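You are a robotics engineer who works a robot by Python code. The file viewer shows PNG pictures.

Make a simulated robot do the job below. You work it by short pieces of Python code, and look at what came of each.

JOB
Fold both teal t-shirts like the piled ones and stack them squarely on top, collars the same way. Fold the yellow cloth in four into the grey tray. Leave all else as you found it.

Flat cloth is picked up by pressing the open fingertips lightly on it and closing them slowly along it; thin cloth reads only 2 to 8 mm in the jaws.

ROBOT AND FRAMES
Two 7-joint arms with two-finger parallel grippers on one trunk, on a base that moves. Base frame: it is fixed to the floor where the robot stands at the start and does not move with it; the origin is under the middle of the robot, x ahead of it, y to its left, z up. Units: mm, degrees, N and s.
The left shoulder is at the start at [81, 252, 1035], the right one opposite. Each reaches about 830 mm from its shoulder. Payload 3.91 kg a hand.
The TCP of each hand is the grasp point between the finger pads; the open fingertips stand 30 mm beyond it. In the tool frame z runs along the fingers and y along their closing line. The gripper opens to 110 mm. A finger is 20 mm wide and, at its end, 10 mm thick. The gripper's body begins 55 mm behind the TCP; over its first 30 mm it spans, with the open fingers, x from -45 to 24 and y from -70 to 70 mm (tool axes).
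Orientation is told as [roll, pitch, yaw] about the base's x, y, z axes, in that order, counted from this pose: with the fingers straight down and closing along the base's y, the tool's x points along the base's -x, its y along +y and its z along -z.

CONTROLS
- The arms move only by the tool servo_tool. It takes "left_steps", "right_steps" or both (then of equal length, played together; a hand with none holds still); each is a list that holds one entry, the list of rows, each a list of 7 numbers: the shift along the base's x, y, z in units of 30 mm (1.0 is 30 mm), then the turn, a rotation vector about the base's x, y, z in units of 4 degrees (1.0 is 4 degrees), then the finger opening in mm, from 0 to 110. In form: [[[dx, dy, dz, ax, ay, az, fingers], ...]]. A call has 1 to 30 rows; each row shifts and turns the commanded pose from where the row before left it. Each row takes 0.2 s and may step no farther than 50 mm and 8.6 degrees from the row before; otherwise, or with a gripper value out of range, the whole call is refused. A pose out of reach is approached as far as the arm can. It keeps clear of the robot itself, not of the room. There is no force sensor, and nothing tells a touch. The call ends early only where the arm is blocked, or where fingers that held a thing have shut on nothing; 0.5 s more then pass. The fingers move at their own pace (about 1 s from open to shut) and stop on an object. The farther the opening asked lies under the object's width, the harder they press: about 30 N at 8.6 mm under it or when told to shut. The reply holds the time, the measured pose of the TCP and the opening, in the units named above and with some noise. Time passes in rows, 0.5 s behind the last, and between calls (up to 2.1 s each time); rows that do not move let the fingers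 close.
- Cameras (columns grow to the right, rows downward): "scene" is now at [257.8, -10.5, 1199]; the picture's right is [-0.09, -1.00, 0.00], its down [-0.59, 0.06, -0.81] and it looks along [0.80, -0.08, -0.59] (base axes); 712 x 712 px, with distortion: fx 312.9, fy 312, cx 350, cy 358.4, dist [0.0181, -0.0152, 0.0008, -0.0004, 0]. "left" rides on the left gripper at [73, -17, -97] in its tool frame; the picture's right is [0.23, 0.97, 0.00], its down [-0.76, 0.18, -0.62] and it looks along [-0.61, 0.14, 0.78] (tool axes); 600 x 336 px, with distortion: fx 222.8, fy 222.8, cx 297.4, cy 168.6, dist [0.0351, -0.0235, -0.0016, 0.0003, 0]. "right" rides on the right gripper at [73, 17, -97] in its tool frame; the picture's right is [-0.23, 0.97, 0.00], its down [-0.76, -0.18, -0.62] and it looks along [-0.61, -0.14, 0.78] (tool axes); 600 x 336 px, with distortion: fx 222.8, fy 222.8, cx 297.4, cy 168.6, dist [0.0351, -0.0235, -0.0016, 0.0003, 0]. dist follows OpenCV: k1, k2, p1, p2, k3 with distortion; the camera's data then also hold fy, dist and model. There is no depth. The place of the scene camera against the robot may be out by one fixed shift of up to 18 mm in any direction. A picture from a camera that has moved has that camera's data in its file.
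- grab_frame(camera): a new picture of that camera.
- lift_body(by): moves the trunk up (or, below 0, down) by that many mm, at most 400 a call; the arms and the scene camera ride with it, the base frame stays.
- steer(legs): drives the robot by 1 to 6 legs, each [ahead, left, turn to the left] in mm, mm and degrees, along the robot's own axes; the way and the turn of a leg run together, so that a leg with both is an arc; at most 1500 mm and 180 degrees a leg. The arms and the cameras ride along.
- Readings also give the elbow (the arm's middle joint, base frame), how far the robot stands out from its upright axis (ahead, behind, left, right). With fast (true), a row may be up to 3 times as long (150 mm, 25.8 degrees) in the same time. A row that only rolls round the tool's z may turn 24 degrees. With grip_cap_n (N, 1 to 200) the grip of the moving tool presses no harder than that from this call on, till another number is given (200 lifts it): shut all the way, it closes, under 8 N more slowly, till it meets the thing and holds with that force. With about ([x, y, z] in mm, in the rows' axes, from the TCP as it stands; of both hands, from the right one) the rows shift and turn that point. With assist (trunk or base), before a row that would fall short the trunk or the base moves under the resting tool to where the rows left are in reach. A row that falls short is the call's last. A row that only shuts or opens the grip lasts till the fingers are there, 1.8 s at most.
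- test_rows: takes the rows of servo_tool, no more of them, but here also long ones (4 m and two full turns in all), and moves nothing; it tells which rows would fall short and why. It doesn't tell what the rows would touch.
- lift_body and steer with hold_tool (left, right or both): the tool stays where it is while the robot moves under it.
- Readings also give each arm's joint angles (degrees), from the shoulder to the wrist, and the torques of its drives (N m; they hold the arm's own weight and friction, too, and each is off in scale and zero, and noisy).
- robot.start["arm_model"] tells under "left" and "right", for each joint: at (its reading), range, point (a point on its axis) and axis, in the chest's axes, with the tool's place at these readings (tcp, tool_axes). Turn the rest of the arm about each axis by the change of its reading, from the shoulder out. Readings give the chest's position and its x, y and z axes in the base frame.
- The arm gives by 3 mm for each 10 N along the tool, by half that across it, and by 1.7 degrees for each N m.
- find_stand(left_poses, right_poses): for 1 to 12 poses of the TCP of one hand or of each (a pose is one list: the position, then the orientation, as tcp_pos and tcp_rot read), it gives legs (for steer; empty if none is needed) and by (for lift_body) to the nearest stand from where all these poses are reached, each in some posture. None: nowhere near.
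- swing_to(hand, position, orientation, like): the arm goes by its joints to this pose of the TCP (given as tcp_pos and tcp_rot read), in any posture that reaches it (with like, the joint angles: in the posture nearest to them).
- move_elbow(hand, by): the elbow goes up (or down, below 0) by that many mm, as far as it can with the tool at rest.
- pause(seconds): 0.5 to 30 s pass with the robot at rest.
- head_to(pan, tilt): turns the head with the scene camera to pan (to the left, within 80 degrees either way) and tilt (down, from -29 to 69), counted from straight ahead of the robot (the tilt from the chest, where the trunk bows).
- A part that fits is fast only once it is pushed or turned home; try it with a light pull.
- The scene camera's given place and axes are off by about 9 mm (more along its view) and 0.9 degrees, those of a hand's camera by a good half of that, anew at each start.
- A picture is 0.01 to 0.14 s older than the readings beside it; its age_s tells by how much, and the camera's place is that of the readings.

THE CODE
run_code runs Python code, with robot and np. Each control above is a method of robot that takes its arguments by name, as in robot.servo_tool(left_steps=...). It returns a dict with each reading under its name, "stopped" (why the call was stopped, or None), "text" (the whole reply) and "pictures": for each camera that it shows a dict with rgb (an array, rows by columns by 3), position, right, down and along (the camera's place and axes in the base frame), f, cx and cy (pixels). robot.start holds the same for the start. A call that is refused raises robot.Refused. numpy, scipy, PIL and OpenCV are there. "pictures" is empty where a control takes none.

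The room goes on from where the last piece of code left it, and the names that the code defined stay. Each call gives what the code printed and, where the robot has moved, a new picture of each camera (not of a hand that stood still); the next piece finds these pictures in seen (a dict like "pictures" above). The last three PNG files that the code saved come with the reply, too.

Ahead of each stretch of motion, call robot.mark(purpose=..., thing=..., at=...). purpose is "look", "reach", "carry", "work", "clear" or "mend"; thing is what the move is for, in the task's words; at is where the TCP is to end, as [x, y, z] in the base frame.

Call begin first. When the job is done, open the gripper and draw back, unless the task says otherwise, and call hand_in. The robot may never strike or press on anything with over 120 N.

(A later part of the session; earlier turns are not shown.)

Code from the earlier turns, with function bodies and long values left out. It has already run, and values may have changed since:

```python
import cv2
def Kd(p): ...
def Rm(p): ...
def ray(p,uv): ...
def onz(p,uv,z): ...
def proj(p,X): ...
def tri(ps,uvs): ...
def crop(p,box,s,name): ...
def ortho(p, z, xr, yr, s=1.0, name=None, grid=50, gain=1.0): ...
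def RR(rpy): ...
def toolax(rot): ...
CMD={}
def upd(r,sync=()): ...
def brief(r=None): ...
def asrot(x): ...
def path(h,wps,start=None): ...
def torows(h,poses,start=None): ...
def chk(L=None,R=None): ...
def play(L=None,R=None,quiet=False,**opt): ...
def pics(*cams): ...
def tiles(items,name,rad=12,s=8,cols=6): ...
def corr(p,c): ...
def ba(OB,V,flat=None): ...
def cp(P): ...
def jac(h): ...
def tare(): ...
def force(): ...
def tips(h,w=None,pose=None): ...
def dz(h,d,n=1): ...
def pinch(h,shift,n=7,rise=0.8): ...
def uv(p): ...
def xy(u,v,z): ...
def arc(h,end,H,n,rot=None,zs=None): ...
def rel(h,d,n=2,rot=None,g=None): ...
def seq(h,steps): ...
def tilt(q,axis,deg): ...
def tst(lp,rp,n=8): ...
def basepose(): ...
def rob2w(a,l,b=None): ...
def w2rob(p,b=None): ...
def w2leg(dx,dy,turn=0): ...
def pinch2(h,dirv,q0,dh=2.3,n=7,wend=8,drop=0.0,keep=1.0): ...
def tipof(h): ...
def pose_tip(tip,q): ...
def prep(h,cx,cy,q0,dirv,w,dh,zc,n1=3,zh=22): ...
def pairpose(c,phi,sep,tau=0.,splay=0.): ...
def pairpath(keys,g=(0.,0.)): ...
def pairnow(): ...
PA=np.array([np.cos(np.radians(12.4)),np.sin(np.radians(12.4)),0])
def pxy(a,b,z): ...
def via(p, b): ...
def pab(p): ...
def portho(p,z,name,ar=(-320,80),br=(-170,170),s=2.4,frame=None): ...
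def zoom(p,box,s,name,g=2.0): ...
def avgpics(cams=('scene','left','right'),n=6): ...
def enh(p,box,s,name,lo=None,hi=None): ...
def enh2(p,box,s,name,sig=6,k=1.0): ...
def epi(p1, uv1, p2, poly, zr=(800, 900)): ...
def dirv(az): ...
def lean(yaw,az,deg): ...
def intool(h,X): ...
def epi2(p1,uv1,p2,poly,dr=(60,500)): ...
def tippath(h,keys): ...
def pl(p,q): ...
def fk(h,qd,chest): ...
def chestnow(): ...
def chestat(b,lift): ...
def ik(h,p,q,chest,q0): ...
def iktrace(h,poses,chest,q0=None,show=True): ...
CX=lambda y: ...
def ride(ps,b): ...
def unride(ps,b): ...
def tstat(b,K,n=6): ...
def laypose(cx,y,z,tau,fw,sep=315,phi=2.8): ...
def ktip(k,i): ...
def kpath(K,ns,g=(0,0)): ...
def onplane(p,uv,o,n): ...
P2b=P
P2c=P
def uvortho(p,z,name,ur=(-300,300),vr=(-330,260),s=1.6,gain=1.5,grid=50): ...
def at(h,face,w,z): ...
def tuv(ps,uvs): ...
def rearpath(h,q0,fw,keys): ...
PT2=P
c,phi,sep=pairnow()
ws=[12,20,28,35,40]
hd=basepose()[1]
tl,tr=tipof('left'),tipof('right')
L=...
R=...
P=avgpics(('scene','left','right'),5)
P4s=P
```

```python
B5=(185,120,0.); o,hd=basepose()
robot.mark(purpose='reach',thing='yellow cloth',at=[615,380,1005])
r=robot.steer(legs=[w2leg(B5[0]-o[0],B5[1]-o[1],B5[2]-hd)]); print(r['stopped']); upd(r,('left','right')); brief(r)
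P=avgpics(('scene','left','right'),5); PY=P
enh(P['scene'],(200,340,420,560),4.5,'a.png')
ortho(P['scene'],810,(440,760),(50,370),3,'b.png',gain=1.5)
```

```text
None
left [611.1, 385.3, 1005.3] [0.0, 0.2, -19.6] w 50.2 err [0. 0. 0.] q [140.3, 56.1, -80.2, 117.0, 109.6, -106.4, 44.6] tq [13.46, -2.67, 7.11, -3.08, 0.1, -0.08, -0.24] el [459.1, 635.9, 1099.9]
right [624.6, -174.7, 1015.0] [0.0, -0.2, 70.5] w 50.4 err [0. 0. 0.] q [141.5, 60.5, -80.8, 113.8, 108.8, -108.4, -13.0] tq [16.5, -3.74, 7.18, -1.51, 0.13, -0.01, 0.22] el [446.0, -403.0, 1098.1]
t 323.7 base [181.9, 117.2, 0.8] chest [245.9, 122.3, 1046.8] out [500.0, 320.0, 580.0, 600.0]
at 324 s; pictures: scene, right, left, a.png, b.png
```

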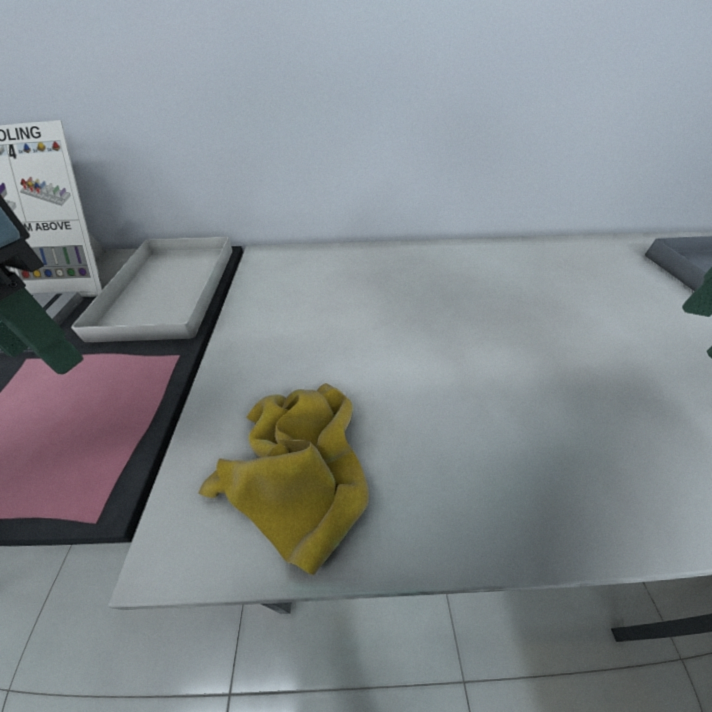

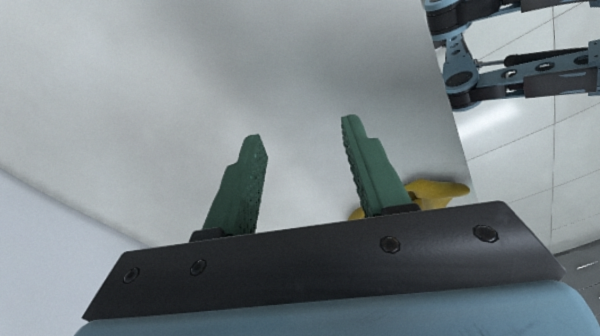

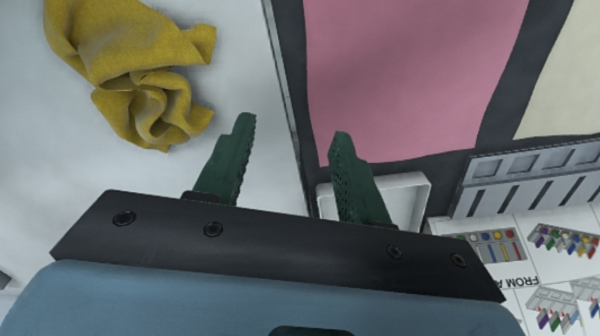

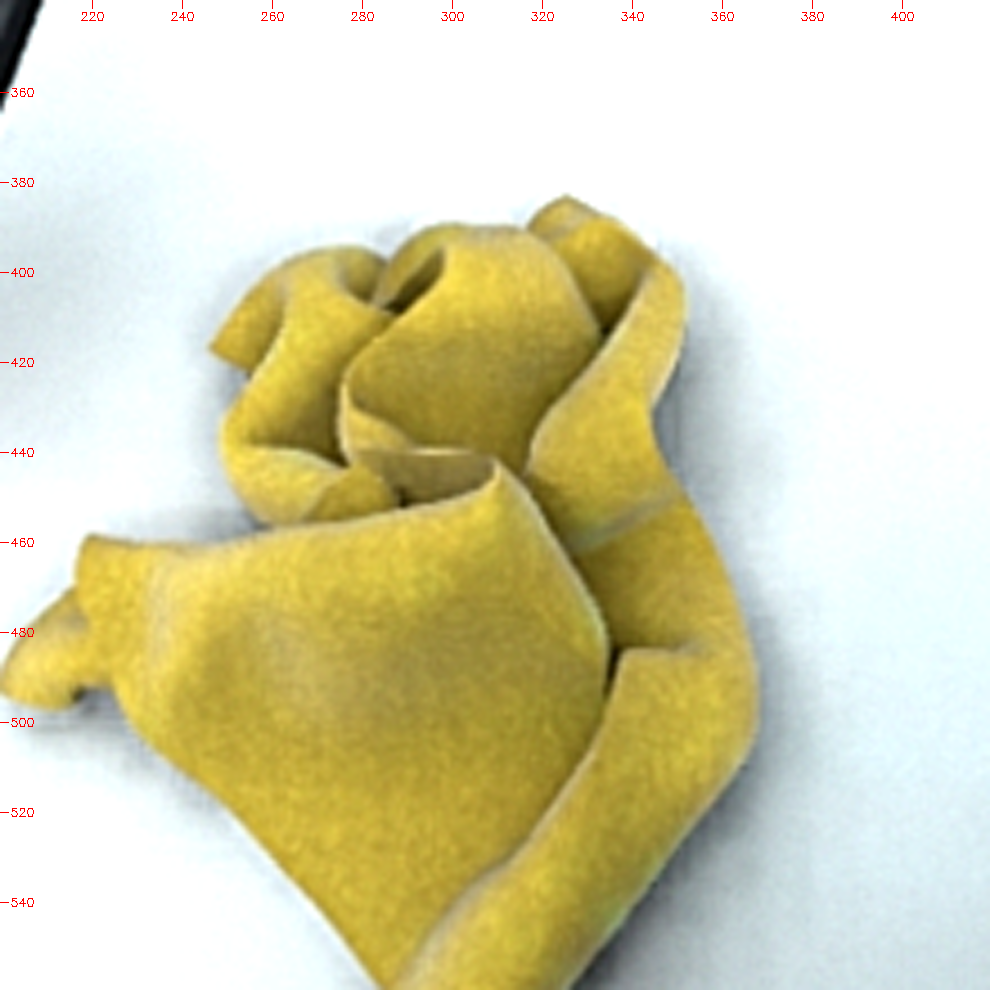

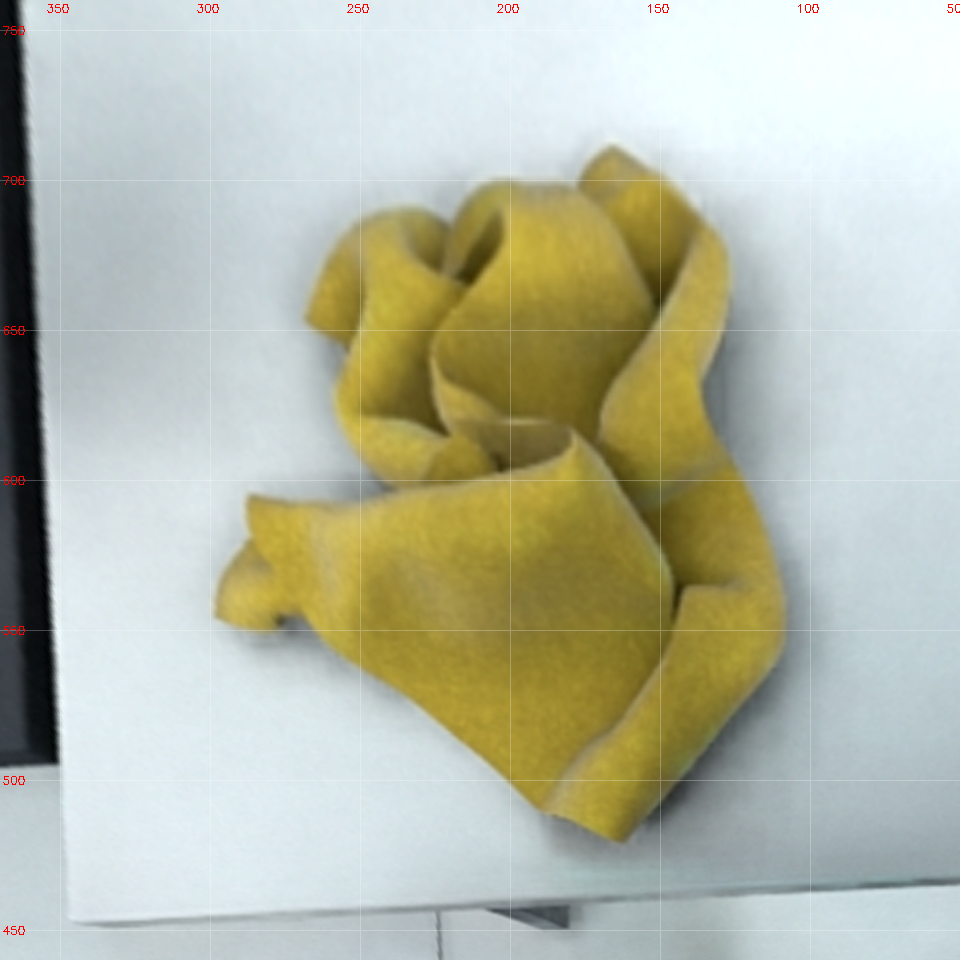

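```python
def yen(p,box,s,name,g=1.7,sh=0.8):
    im=p['rgb'].astype(np.float32)*g; bl=cv2.GaussianBlur(im,(0,0),1.4); crop(np.clip(im+sh*(im-bl),0,255).astype(np.uint8),box,s,name)
PY=avgpics(('scene','left'),10)
yen(PY['left'],(30,0,240,170),5.5,'a.png',1.6)
yen(PY['scene'],(190,370,380,590),5,'b.png',1.6)
yen(P2c['scene'] if False else PY['scene'],(190,440,270,520),12,'c.png',1.6)
```

```text
at 324 s; pictures: a.png, b.png, c.png
```

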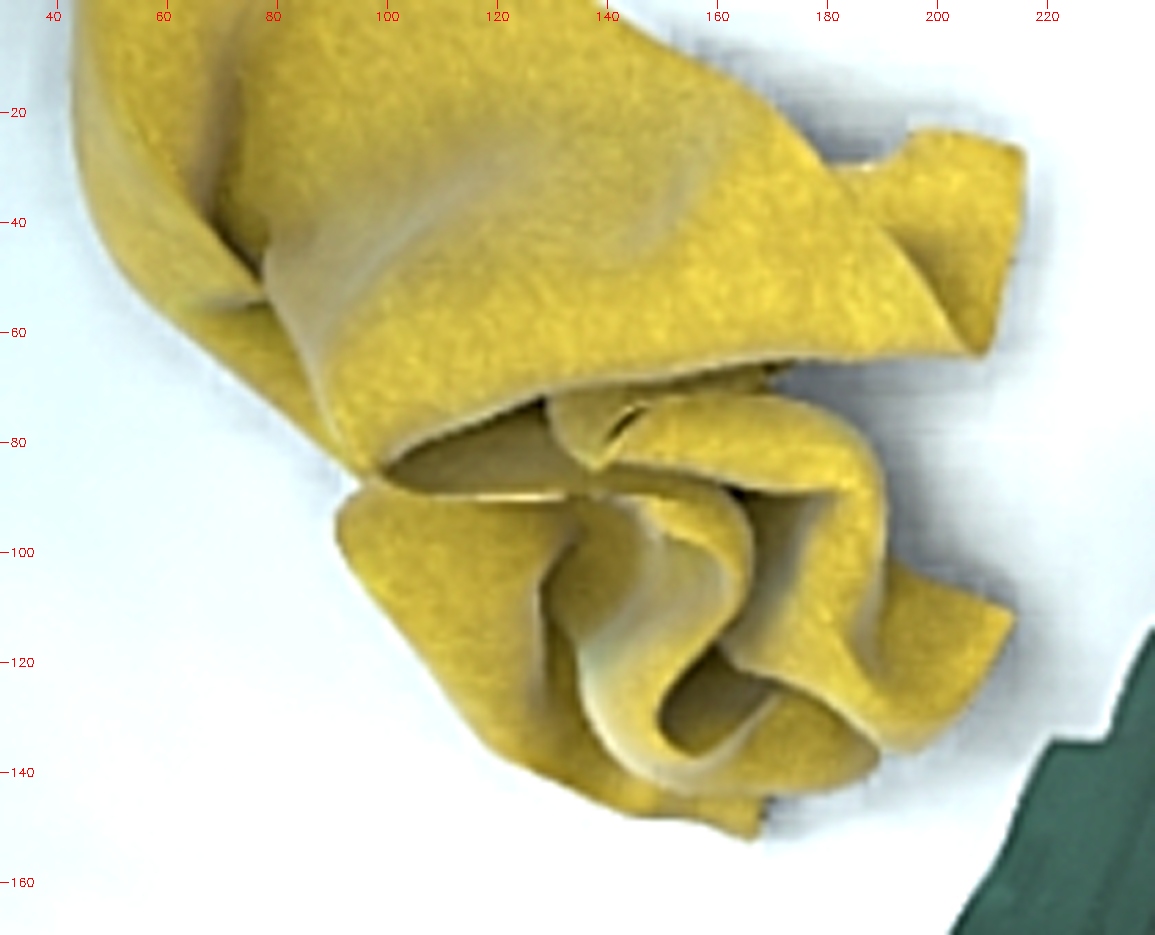

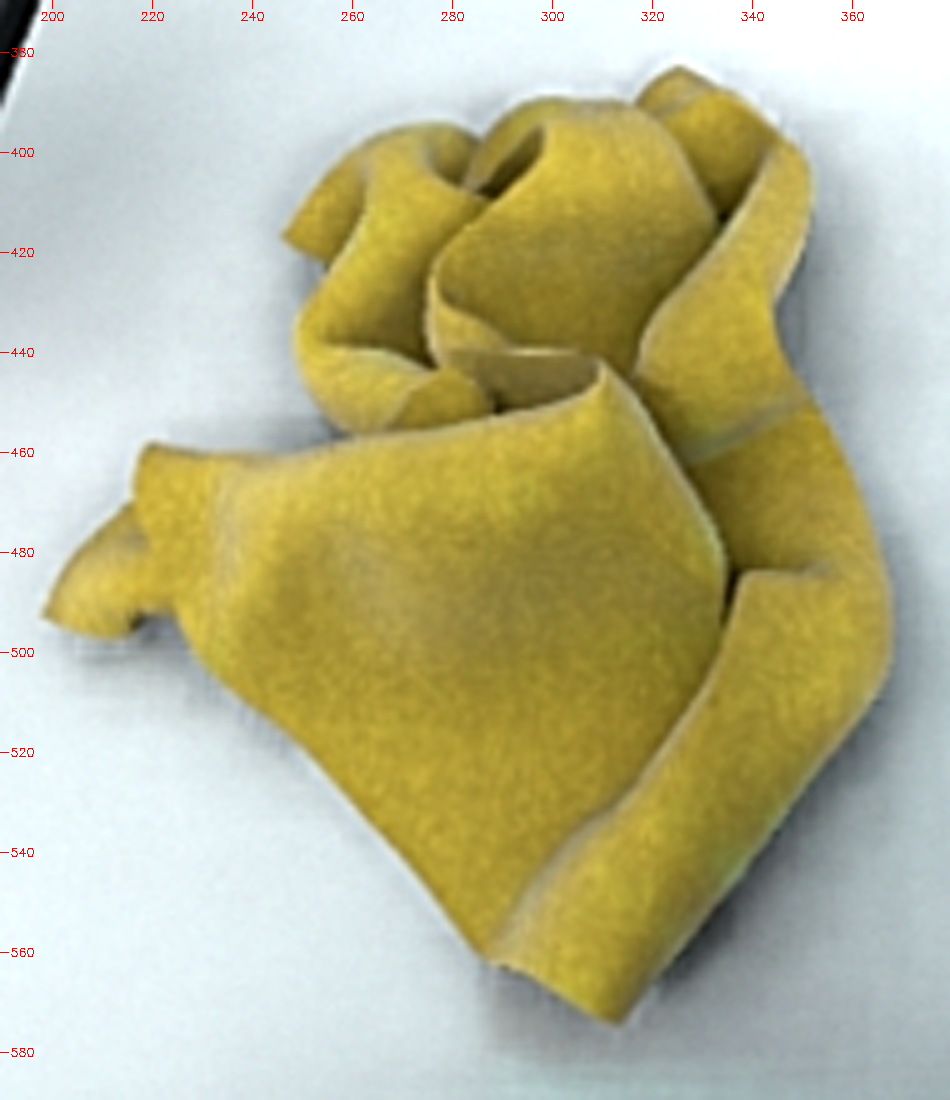

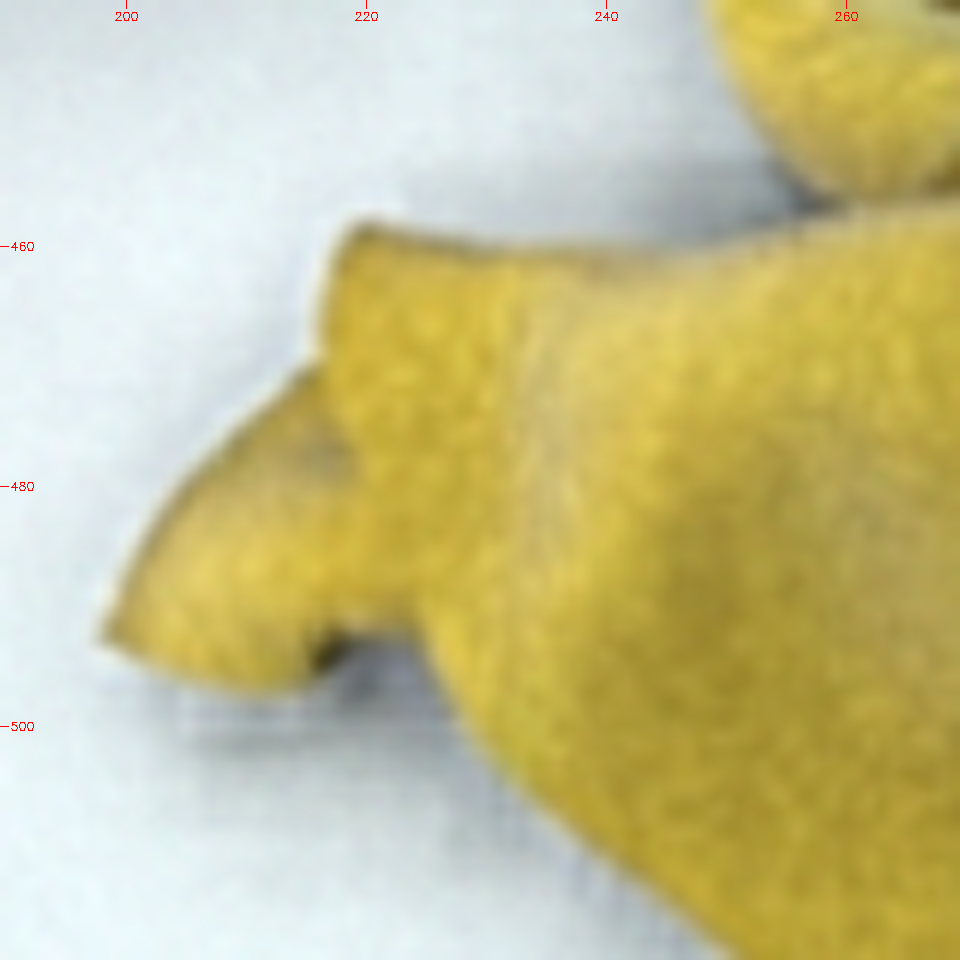

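```python
S,Ll=PY['scene'],PY['left']
pts=dict(A=((198,492.5),(215.5,27)),Aarch=((213,497),(196,23.5)),Aarch2=((219,492),(190,30)),P1=((220,458),(208.5,63.5)),P2=((310,443),(98,84)),P3=((290,440),(132,90)),P4=((276,430),(165,103)),P5=((298,394),(153,135)),P6=((284,407),(171,126)),P8=((268,395),(195,137)),B=((246,417),(214,112)),Be1=((254,421.5),(202,107)),C=((325,383),(166,152)),coil=((249,438),(189,85)))
X={}
for k,(a,b) in pts.items():
    X[k],e=tri([S,Ll],[a,b]); print(k,X[k].round(),np.round(e,1))
ks=['A','P1','P2','P3','P4','P5','P6','P8','B']; print(sum(np.linalg.norm(X[a]-X[b]) for a,b in zip(ks,ks[1:])))
ortho(Ll,804,(500,740),(130,340),4,'a.png',gain=1.5,grid=20)
ortho(S,804,(500,740),(130,340),4,'b.png',gain=1.5,grid=20)
```

```text
A [558. 301. 804.] [1.4 1.4]
Aarch [552. 281. 807.] [1.3 1.3]
Aarch2 [557. 274. 811.] [1.8 1.8]
P1 [593. 283. 816.] [0.3 0.3]
P2 [591. 172. 856.] [0.1 0.1]
P3 [603. 196. 844.] [1.9 1.9]
P4 [625. 218. 831.] [3.3 3.3]
P5 [661. 194. 851.] [0. 0.]
P6 [656. 213. 834.] [2.7 2.7]
P8 [676. 238. 834.] [3. 3.]
B [653. 267. 813.] [1.6 1.6]
Be1 [644. 254. 815.] [0.9 0.9]
C [711. 166. 811.] [0.5 0.5]
coil [614. 252. 823.] [1. 1.]
371.0414702750643
at 324 s; pictures: a.png, b.png
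```

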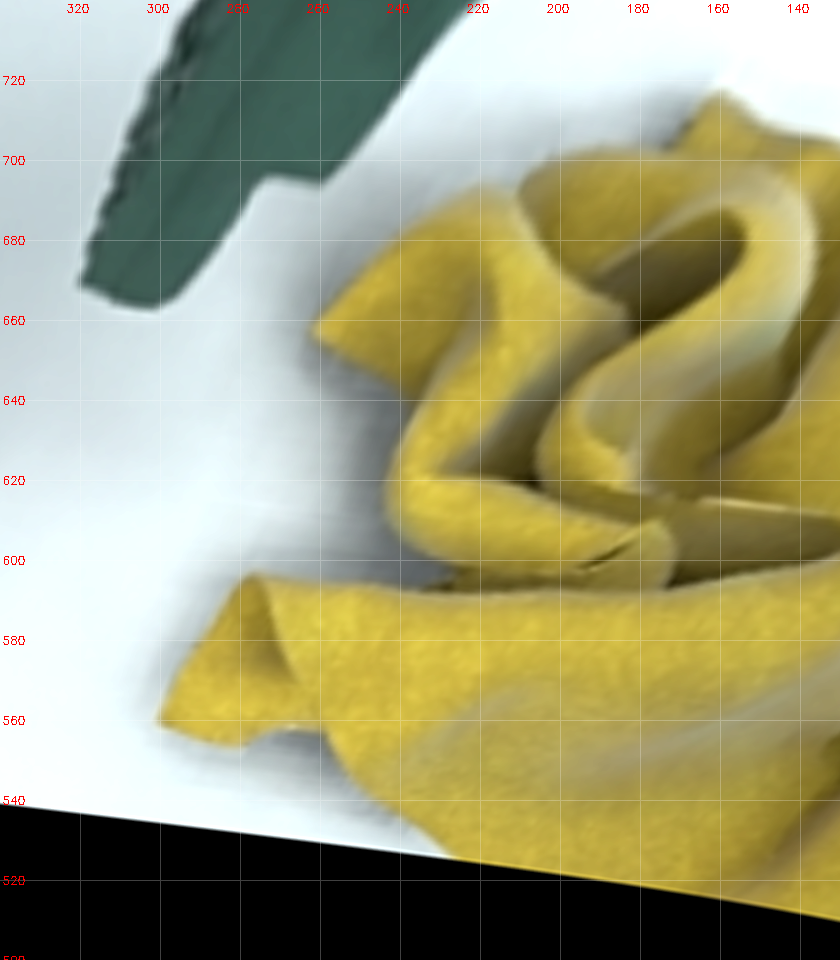

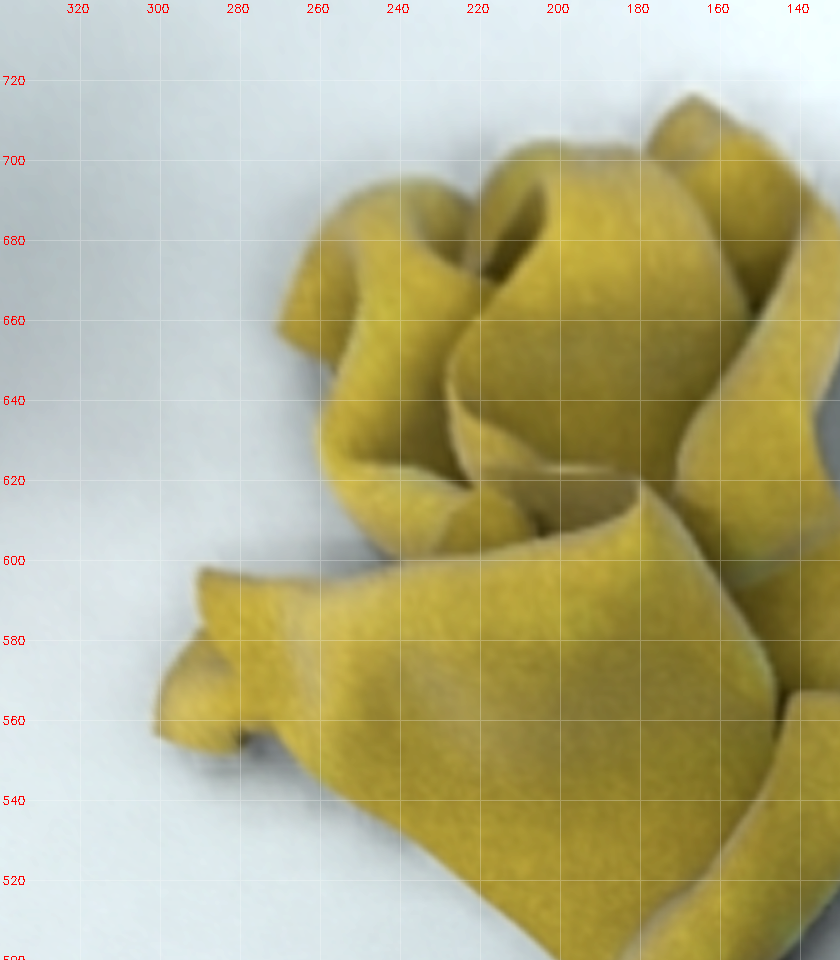

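```python
zoom(PT2['right'],(125,95,275,205),6,'a.png',1.6)
zoom(P4s['scene'],(165,235,350,370),5,'b.png',1.8)
zoom(P2b['scene'],(430,245,640,370),5,'c.png',1.8)
```

```text
at 324 s; pictures: a.png, b.png, c.png
```

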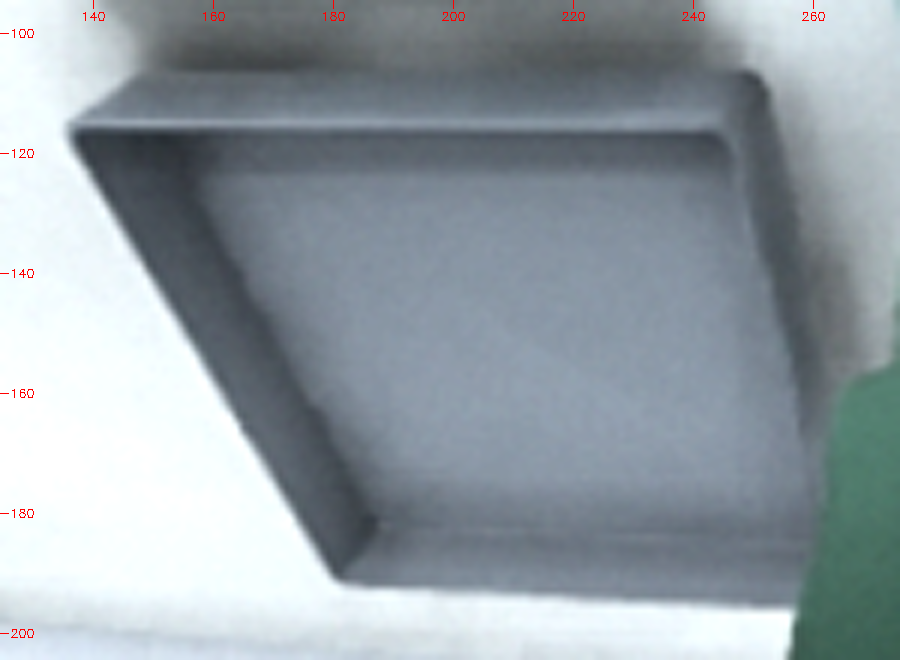

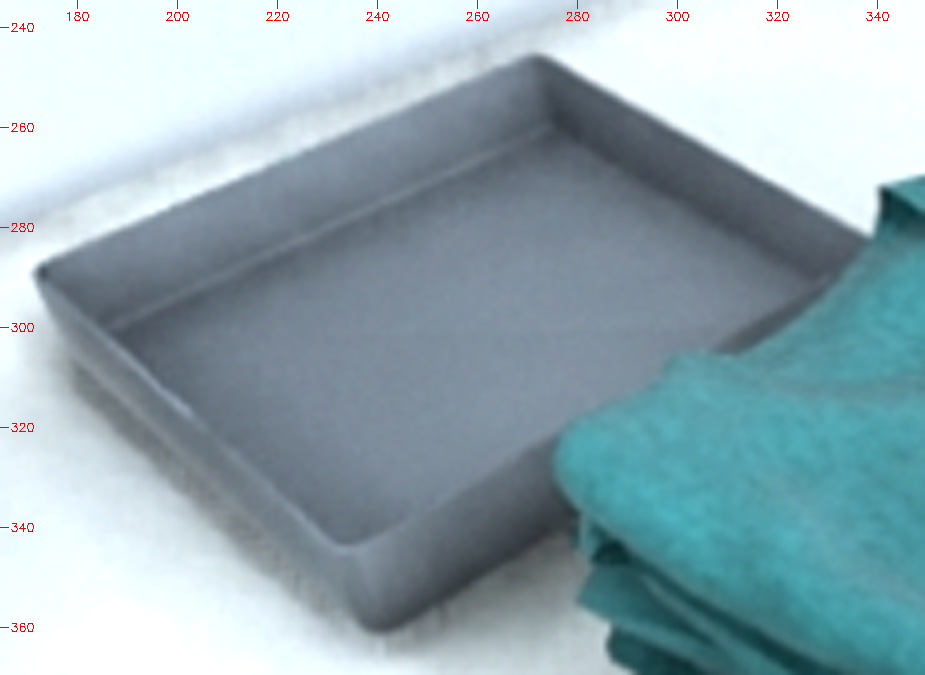

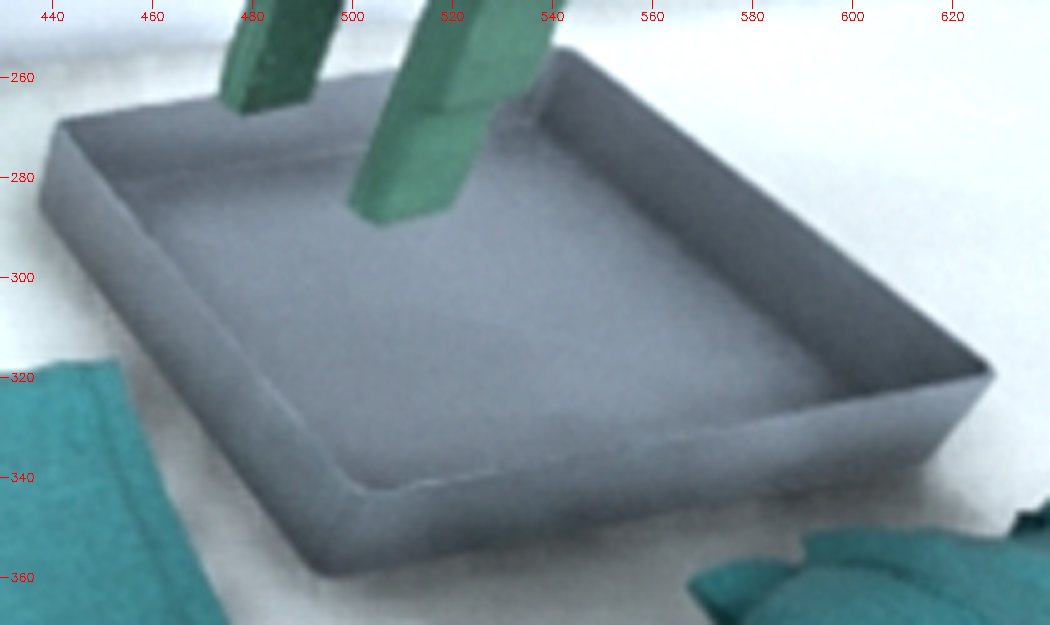

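```python
A_,B_,C_=PT2['right'],P4s['scene'],P2b['scene']
TR={}
TR['nl']=tri([A_,B_,C_],[(246.5,116.5),(233,344.5),(502,343.5)])
TR['nr']=tri([A_,C_],[(135.5,115.5),(628.5,319)])
TR['fr']=tri([A_,B_,C_],[(180.5,191.5),(272,245),(543,253.5)])
TR['fl']=tri([B_,C_],[(171,288.5),(441,268.5)])
for k,v in TR.items(): print(k,v[0].round(1),np.round(v[1],1))
for z in (835,840):
    print(z,onz(B_,[(233,344.5),(272,245),(171,288.5)],z).round(),onz(C_,[(502,343.5),(628.5,319),(543,253.5),(441,268.5)],z).round())
print('floor fr',tri([A_,B_,C_],[(187,181.5),(275,259),(537.5,268.5)]))
print('bottom nl',tri([A_,B_,C_],[(252,106),(240,361.5),(494,360.5)]))
```

```text
nl [ 873.  -550.1  839.8] [3. 2. 1.]
nr [ 884.2 -757.4  851.8] [0.4 0.4]
fr [1102.8 -751.   841.6] [2.9 1.7 2.7]
fl [1089.  -531.4  838.2] [0.7 0.7]
835 [[ 879. -553.  835.]
 [1117. -759.  835.]
 [1093. -532.  835.]] [[ 877. -555.  835.]
 [ 901. -782.  835.]
 [1118. -761.  835.]
 [1095. -534.  835.]]
840 [[ 874. -552.  840.]
 [1107. -755.  840.]
 [1084. -531.  840.]] [[ 873. -551.  840.]
 [ 896. -774.  840.]
 [1110. -754.  840.]
 [1088. -531.  840.]]
floor fr (array([1093.94619658, -746.65117769,  813.3115874 ]), [3.1945751071242383, 2.3430558408855426, 2.438438583308824])
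bottom nl (array([ 870.07960262, -549.32753334,  804.42566342]), [2.745718833435464, 2.3650677588348703, 0.686057240296208])
at 324 s; pictures: none, as the robot has not moved
```

```python
TC=np.array([991,-653,0.]); TA=5.5
qB=lean(92,92,8); qA=asrot([0,0,-67])
R=tippath('right',[(9,[650,170,915],lean(88,92,6),42),(4,[655,262,858],qB,38)])
L=tippath('left',[(9,[560,415,930],lean(-62,-67,0),40),(4,[552,405,910],qA,36)])
chk(L,R)
tst([(L[-1][0],qA,8),(L[-1][0],qA,4)],[(R[-1][0],qB,8),(pose_tip([655,261,801],qB),qB,4)])
```

```text
left 13 max step 11.700000000000001 max turn 4.72
right 13 max step 47.7 max turn 2.04
every row is in reach
every row is in reach
at 324 s; pictures: scene
```

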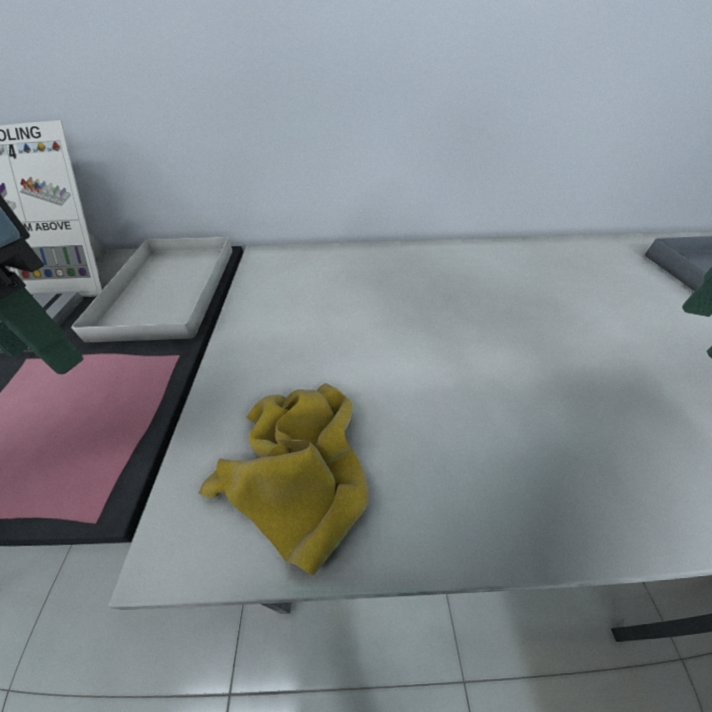

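```python
robot.mark(purpose='reach',thing='yellow cloth, far corner',at=[655,257,831])
r=play(L,R)
P=avgpics(('scene','left','right'),4); PY2=P
yen(P['right'],(180,30,420,220),4,'a.png',1.5)
yen(P['left'],(140,20,440,220),3.4,'b.png',1.5)
print(proj(P['right'],X['B']),proj(P['left'],X['B']),proj(P['left'],X['A']))
```

```text
left [552.1, 405.1, 940.3] [0.0, -0.2, -66.9] w 35.2 err [0.1 0.1 0.3] q [130.5, 67.5, -77.7, 133.8, 104.9, -101.2, 0.8] tq [10.45, -1.01, 7.17, -2.61, 0.12, -0.07, -0.18] el [411.0, 672.0, 1062.2]
right [655.4, 258.0, 887.5] [0.2, -7.9, 92.1] w 38.4 err [ 0.3  0.2 -0.2] q [128.6, -4.8, -89.2, 78.0, 96.1, -83.6, -8.8] tq [23.15, 0.09, 8.0, 0.15, 0.15, 0.07, 0.22] el [591.9, -68.9, 1066.0]
t 327.3 base [181.8, 117.4, 0.8] chest [245.8, 122.4, 1048.3] out [540.0, 320.0, 620.0, 310.0]
[[302.86881782 102.86882388]] [[296.49427699 201.63579239]] [[252.10123701 152.42188949]]
at 327 s; pictures: scene, right, left, a.png, b.png
```

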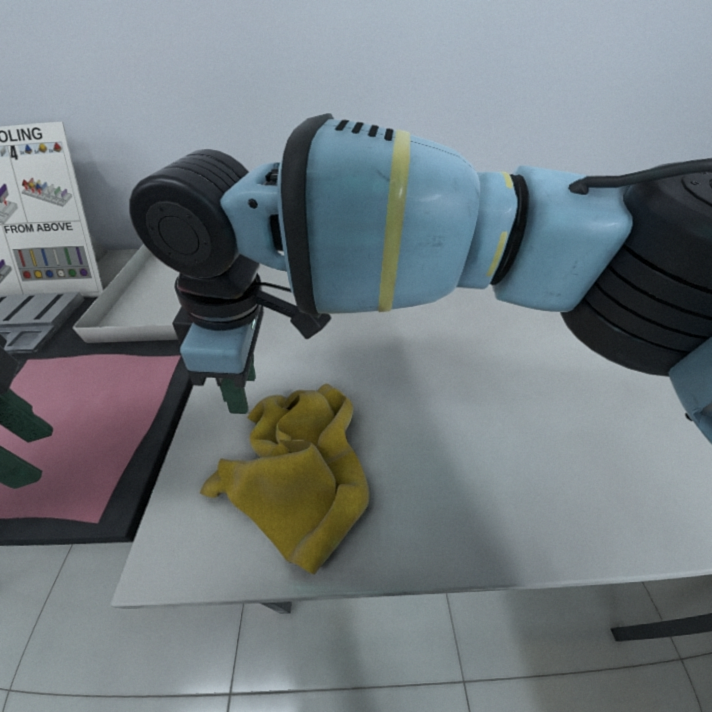

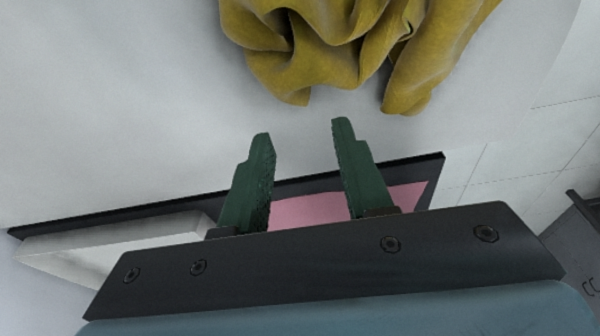

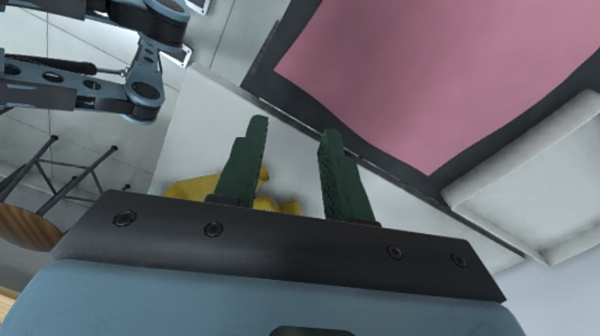

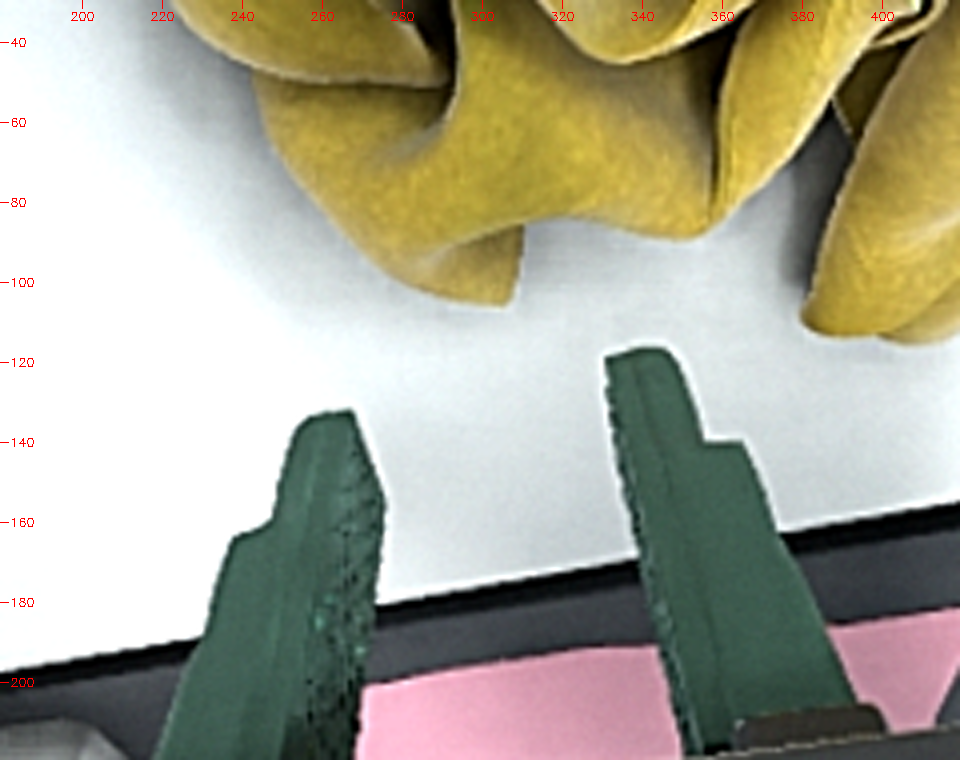

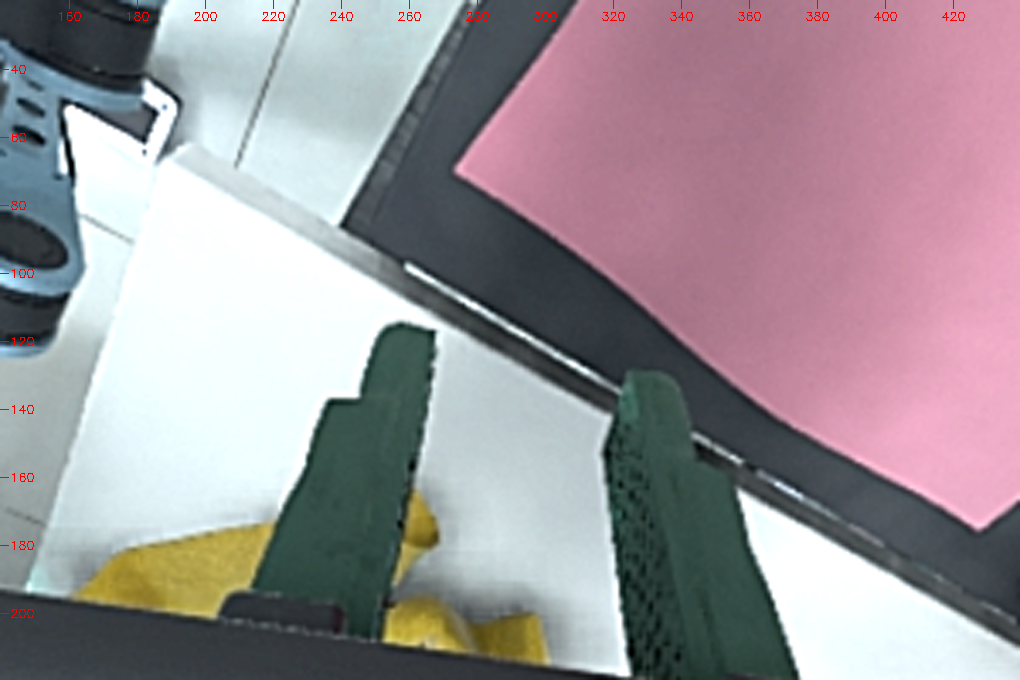

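```python
print(tri([S,Ll,P['right'],P['left']],[(246,417),(214,112),(307,105.5),(298,200.5)]))
print(tri([Ll,P['right']],[(214,112),(307,105.5)]),tri([S,P['right']],[(246,417),(307,105.5)]))
for z in (815,825,835): print(z,onz(P['right'],[(307,105.5),(310,87),(285,102),(270,90),(250,68),(320,83),(350,89),(295,90)],z)[:,:2].round().tolist())
```

```text
(array([652.14286216, 268.37853432, 813.89130907]), [1.7852741053043089, 2.4802183314480004, 2.342373782150585, 2.2320694036468893])
(array([651.26795023, 267.87595506, 817.78497872]), [1.4717269210051058, 1.471726921005]) (array([649.65174492, 266.72365689, 816.56527985]), [1.0691755181316858, 1.0691755181316698])
815 [[650.0, 269.0], [645.0, 254.0], [666.0, 262.0], [675.0, 250.0], [684.0, 232.0], [638.0, 253.0], [616.0, 262.0], [657.0, 254.0]]
825 [[650.0, 263.0], [645.0, 249.0], [665.0, 257.0], [673.0, 245.0], [682.0, 228.0], [638.0, 248.0], [618.0, 256.0], [656.0, 249.0]]
835 [[649.0, 257.0], [645.0, 244.0], [664.0, 251.0], [671.0, 241.0], [679.0, 225.0], [639.0, 243.0], [619.0, 251.0], [655.0, 244.0]]
at 327 s; pictures: none, as the robot has not moved
```

```python
R=tippath('right',[(2,[655,263.5,828],None,None),(3,[654.5,262,803],None,None)])
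r=play(None,R)
P=avgpics(('right',),2); yen(P['right'],(200,60,400,200),5,'a.png',1.5)
P=avgpics(('scene',),2); yen(P['scene'],(200,360,320,480),7,'b.png',1.5)
```

```text
left [552.1, 405.1, 940.4] [0.0, -0.2, -66.9] w 35.2 err [0.1 0.1 0.4] q [130.5, 67.5, -77.7, 133.8, 104.9, -101.2, 0.8] tq [10.36, -1.49, 7.0, -2.41, 0.02, -0.15, -0.27] el [411.0, 672.0, 1062.2]
right [655.3, 258.1, 832.2] [0.2, -7.9, 92.1] w 38.4 err [ 0.7  0.3 -0.5] q [123.2, -4.7, -92.5, 78.4, 91.5, -79.8, -8.6] tq [22.84, -1.03, 8.1, 0.34, 0.18, 0.08, 0.2] el [592.9, -70.1, 1032.9]
t 328.9 base [181.8, 117.4, 0.8] chest [245.8, 122.4, 1048.4] out [540.0, 320.0, 620.0, 310.0]
at 329 s; pictures: scene, right, a.png, b.png
```

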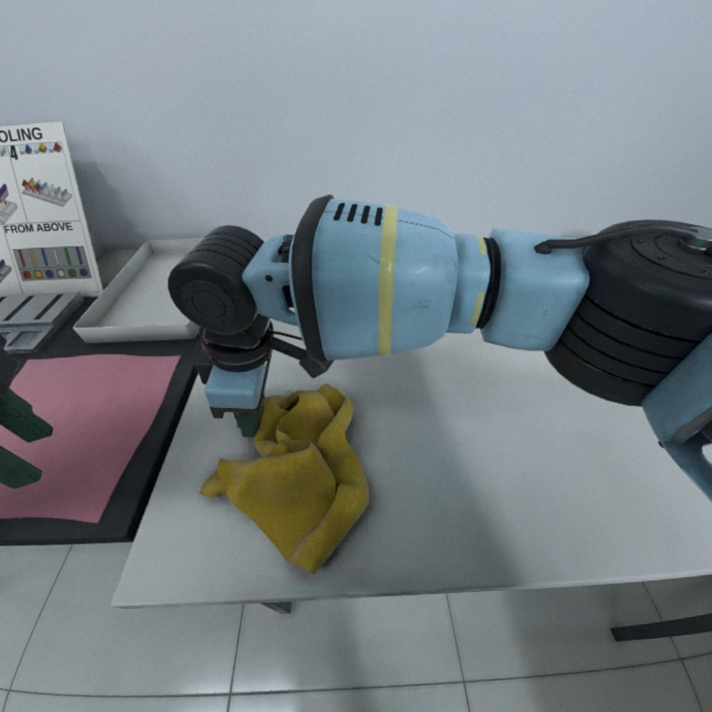

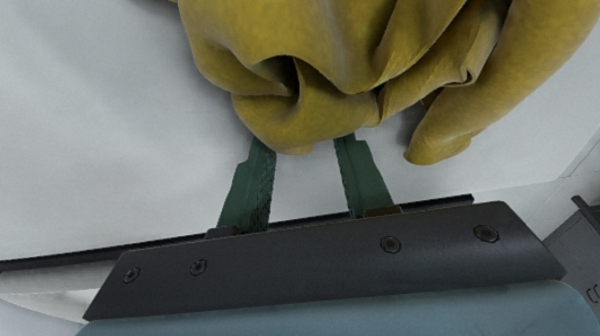

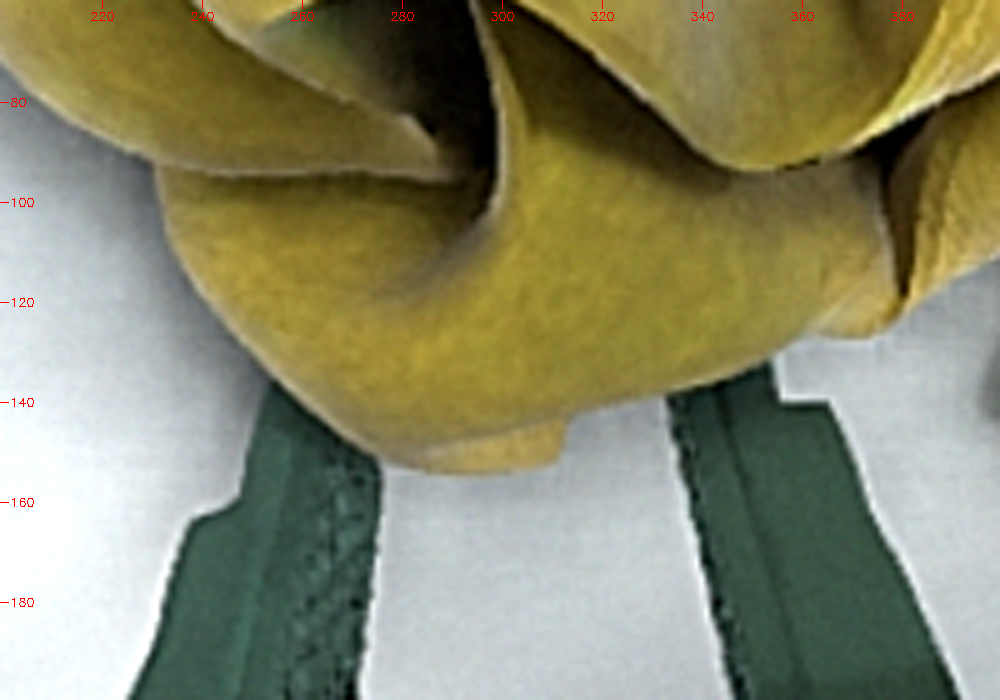

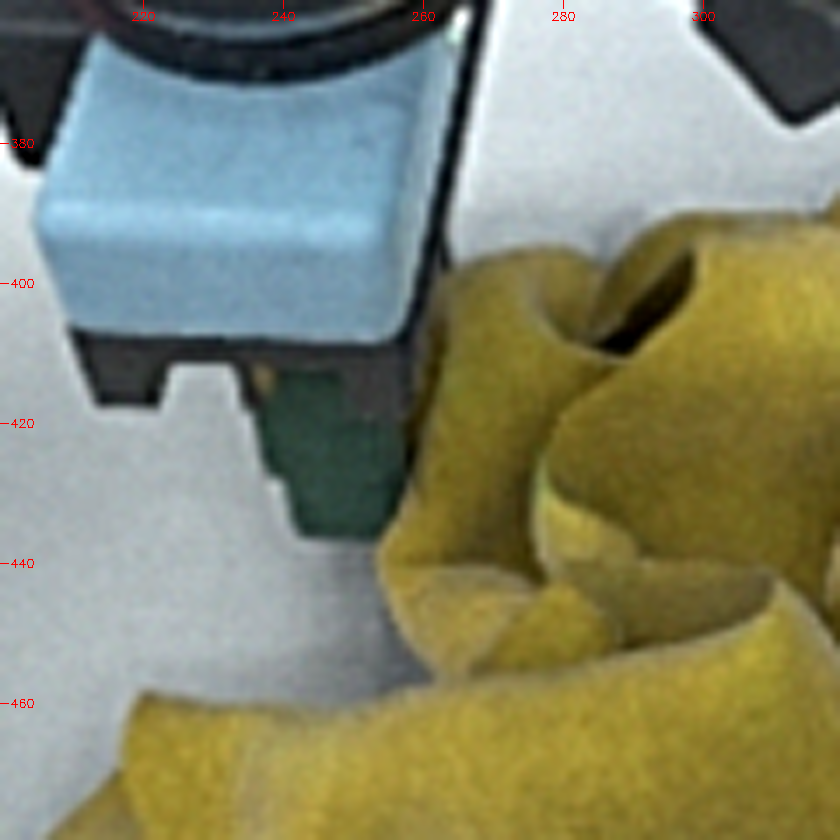

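```python
p0=CMD['right'][0]
R=path('right',[(5,p0+[1,0,0],None,8),(1,None,None,0),(1,None,None,0)])
r=play(None,R)
P=avgpics(('right',),2); yen(P['right'],(200,60,400,200),5,'a.png',1.5)
P=avgpics(('scene','left'),2); yen(P['scene'],(200,360,320,480),7,'b.png',1.5)
```

```text
left [552.1, 405.1, 940.4] [0.0, -0.2, -66.9] w 35.2 err [0.1 0.1 0.4] q [130.5, 67.5, -77.7, 133.8, 104.9, -101.2, 0.8] tq [11.34, -1.44, 6.68, -2.67, 0.12, -0.14, -0.2] el [411.0, 672.0, 1062.2]
right [656.3, 258.1, 832.3] [0.2, -7.9, 92.1] w 2.8 err [ 0.7  0.3 -0.4] q [123.2, -4.8, -92.4, 78.2, 91.5, -79.8, -8.9] tq [22.55, -1.75, 7.98, 0.49, 0.11, 0.12, 0.2] el [592.9, -69.0, 1033.0]
t 336.2 base [181.8, 117.4, 0.8] chest [245.7, 122.4, 1048.4] out [540.0, 320.0, 620.0, 310.0]
at 336 s; pictures: scene, right, a.png, b.png
```

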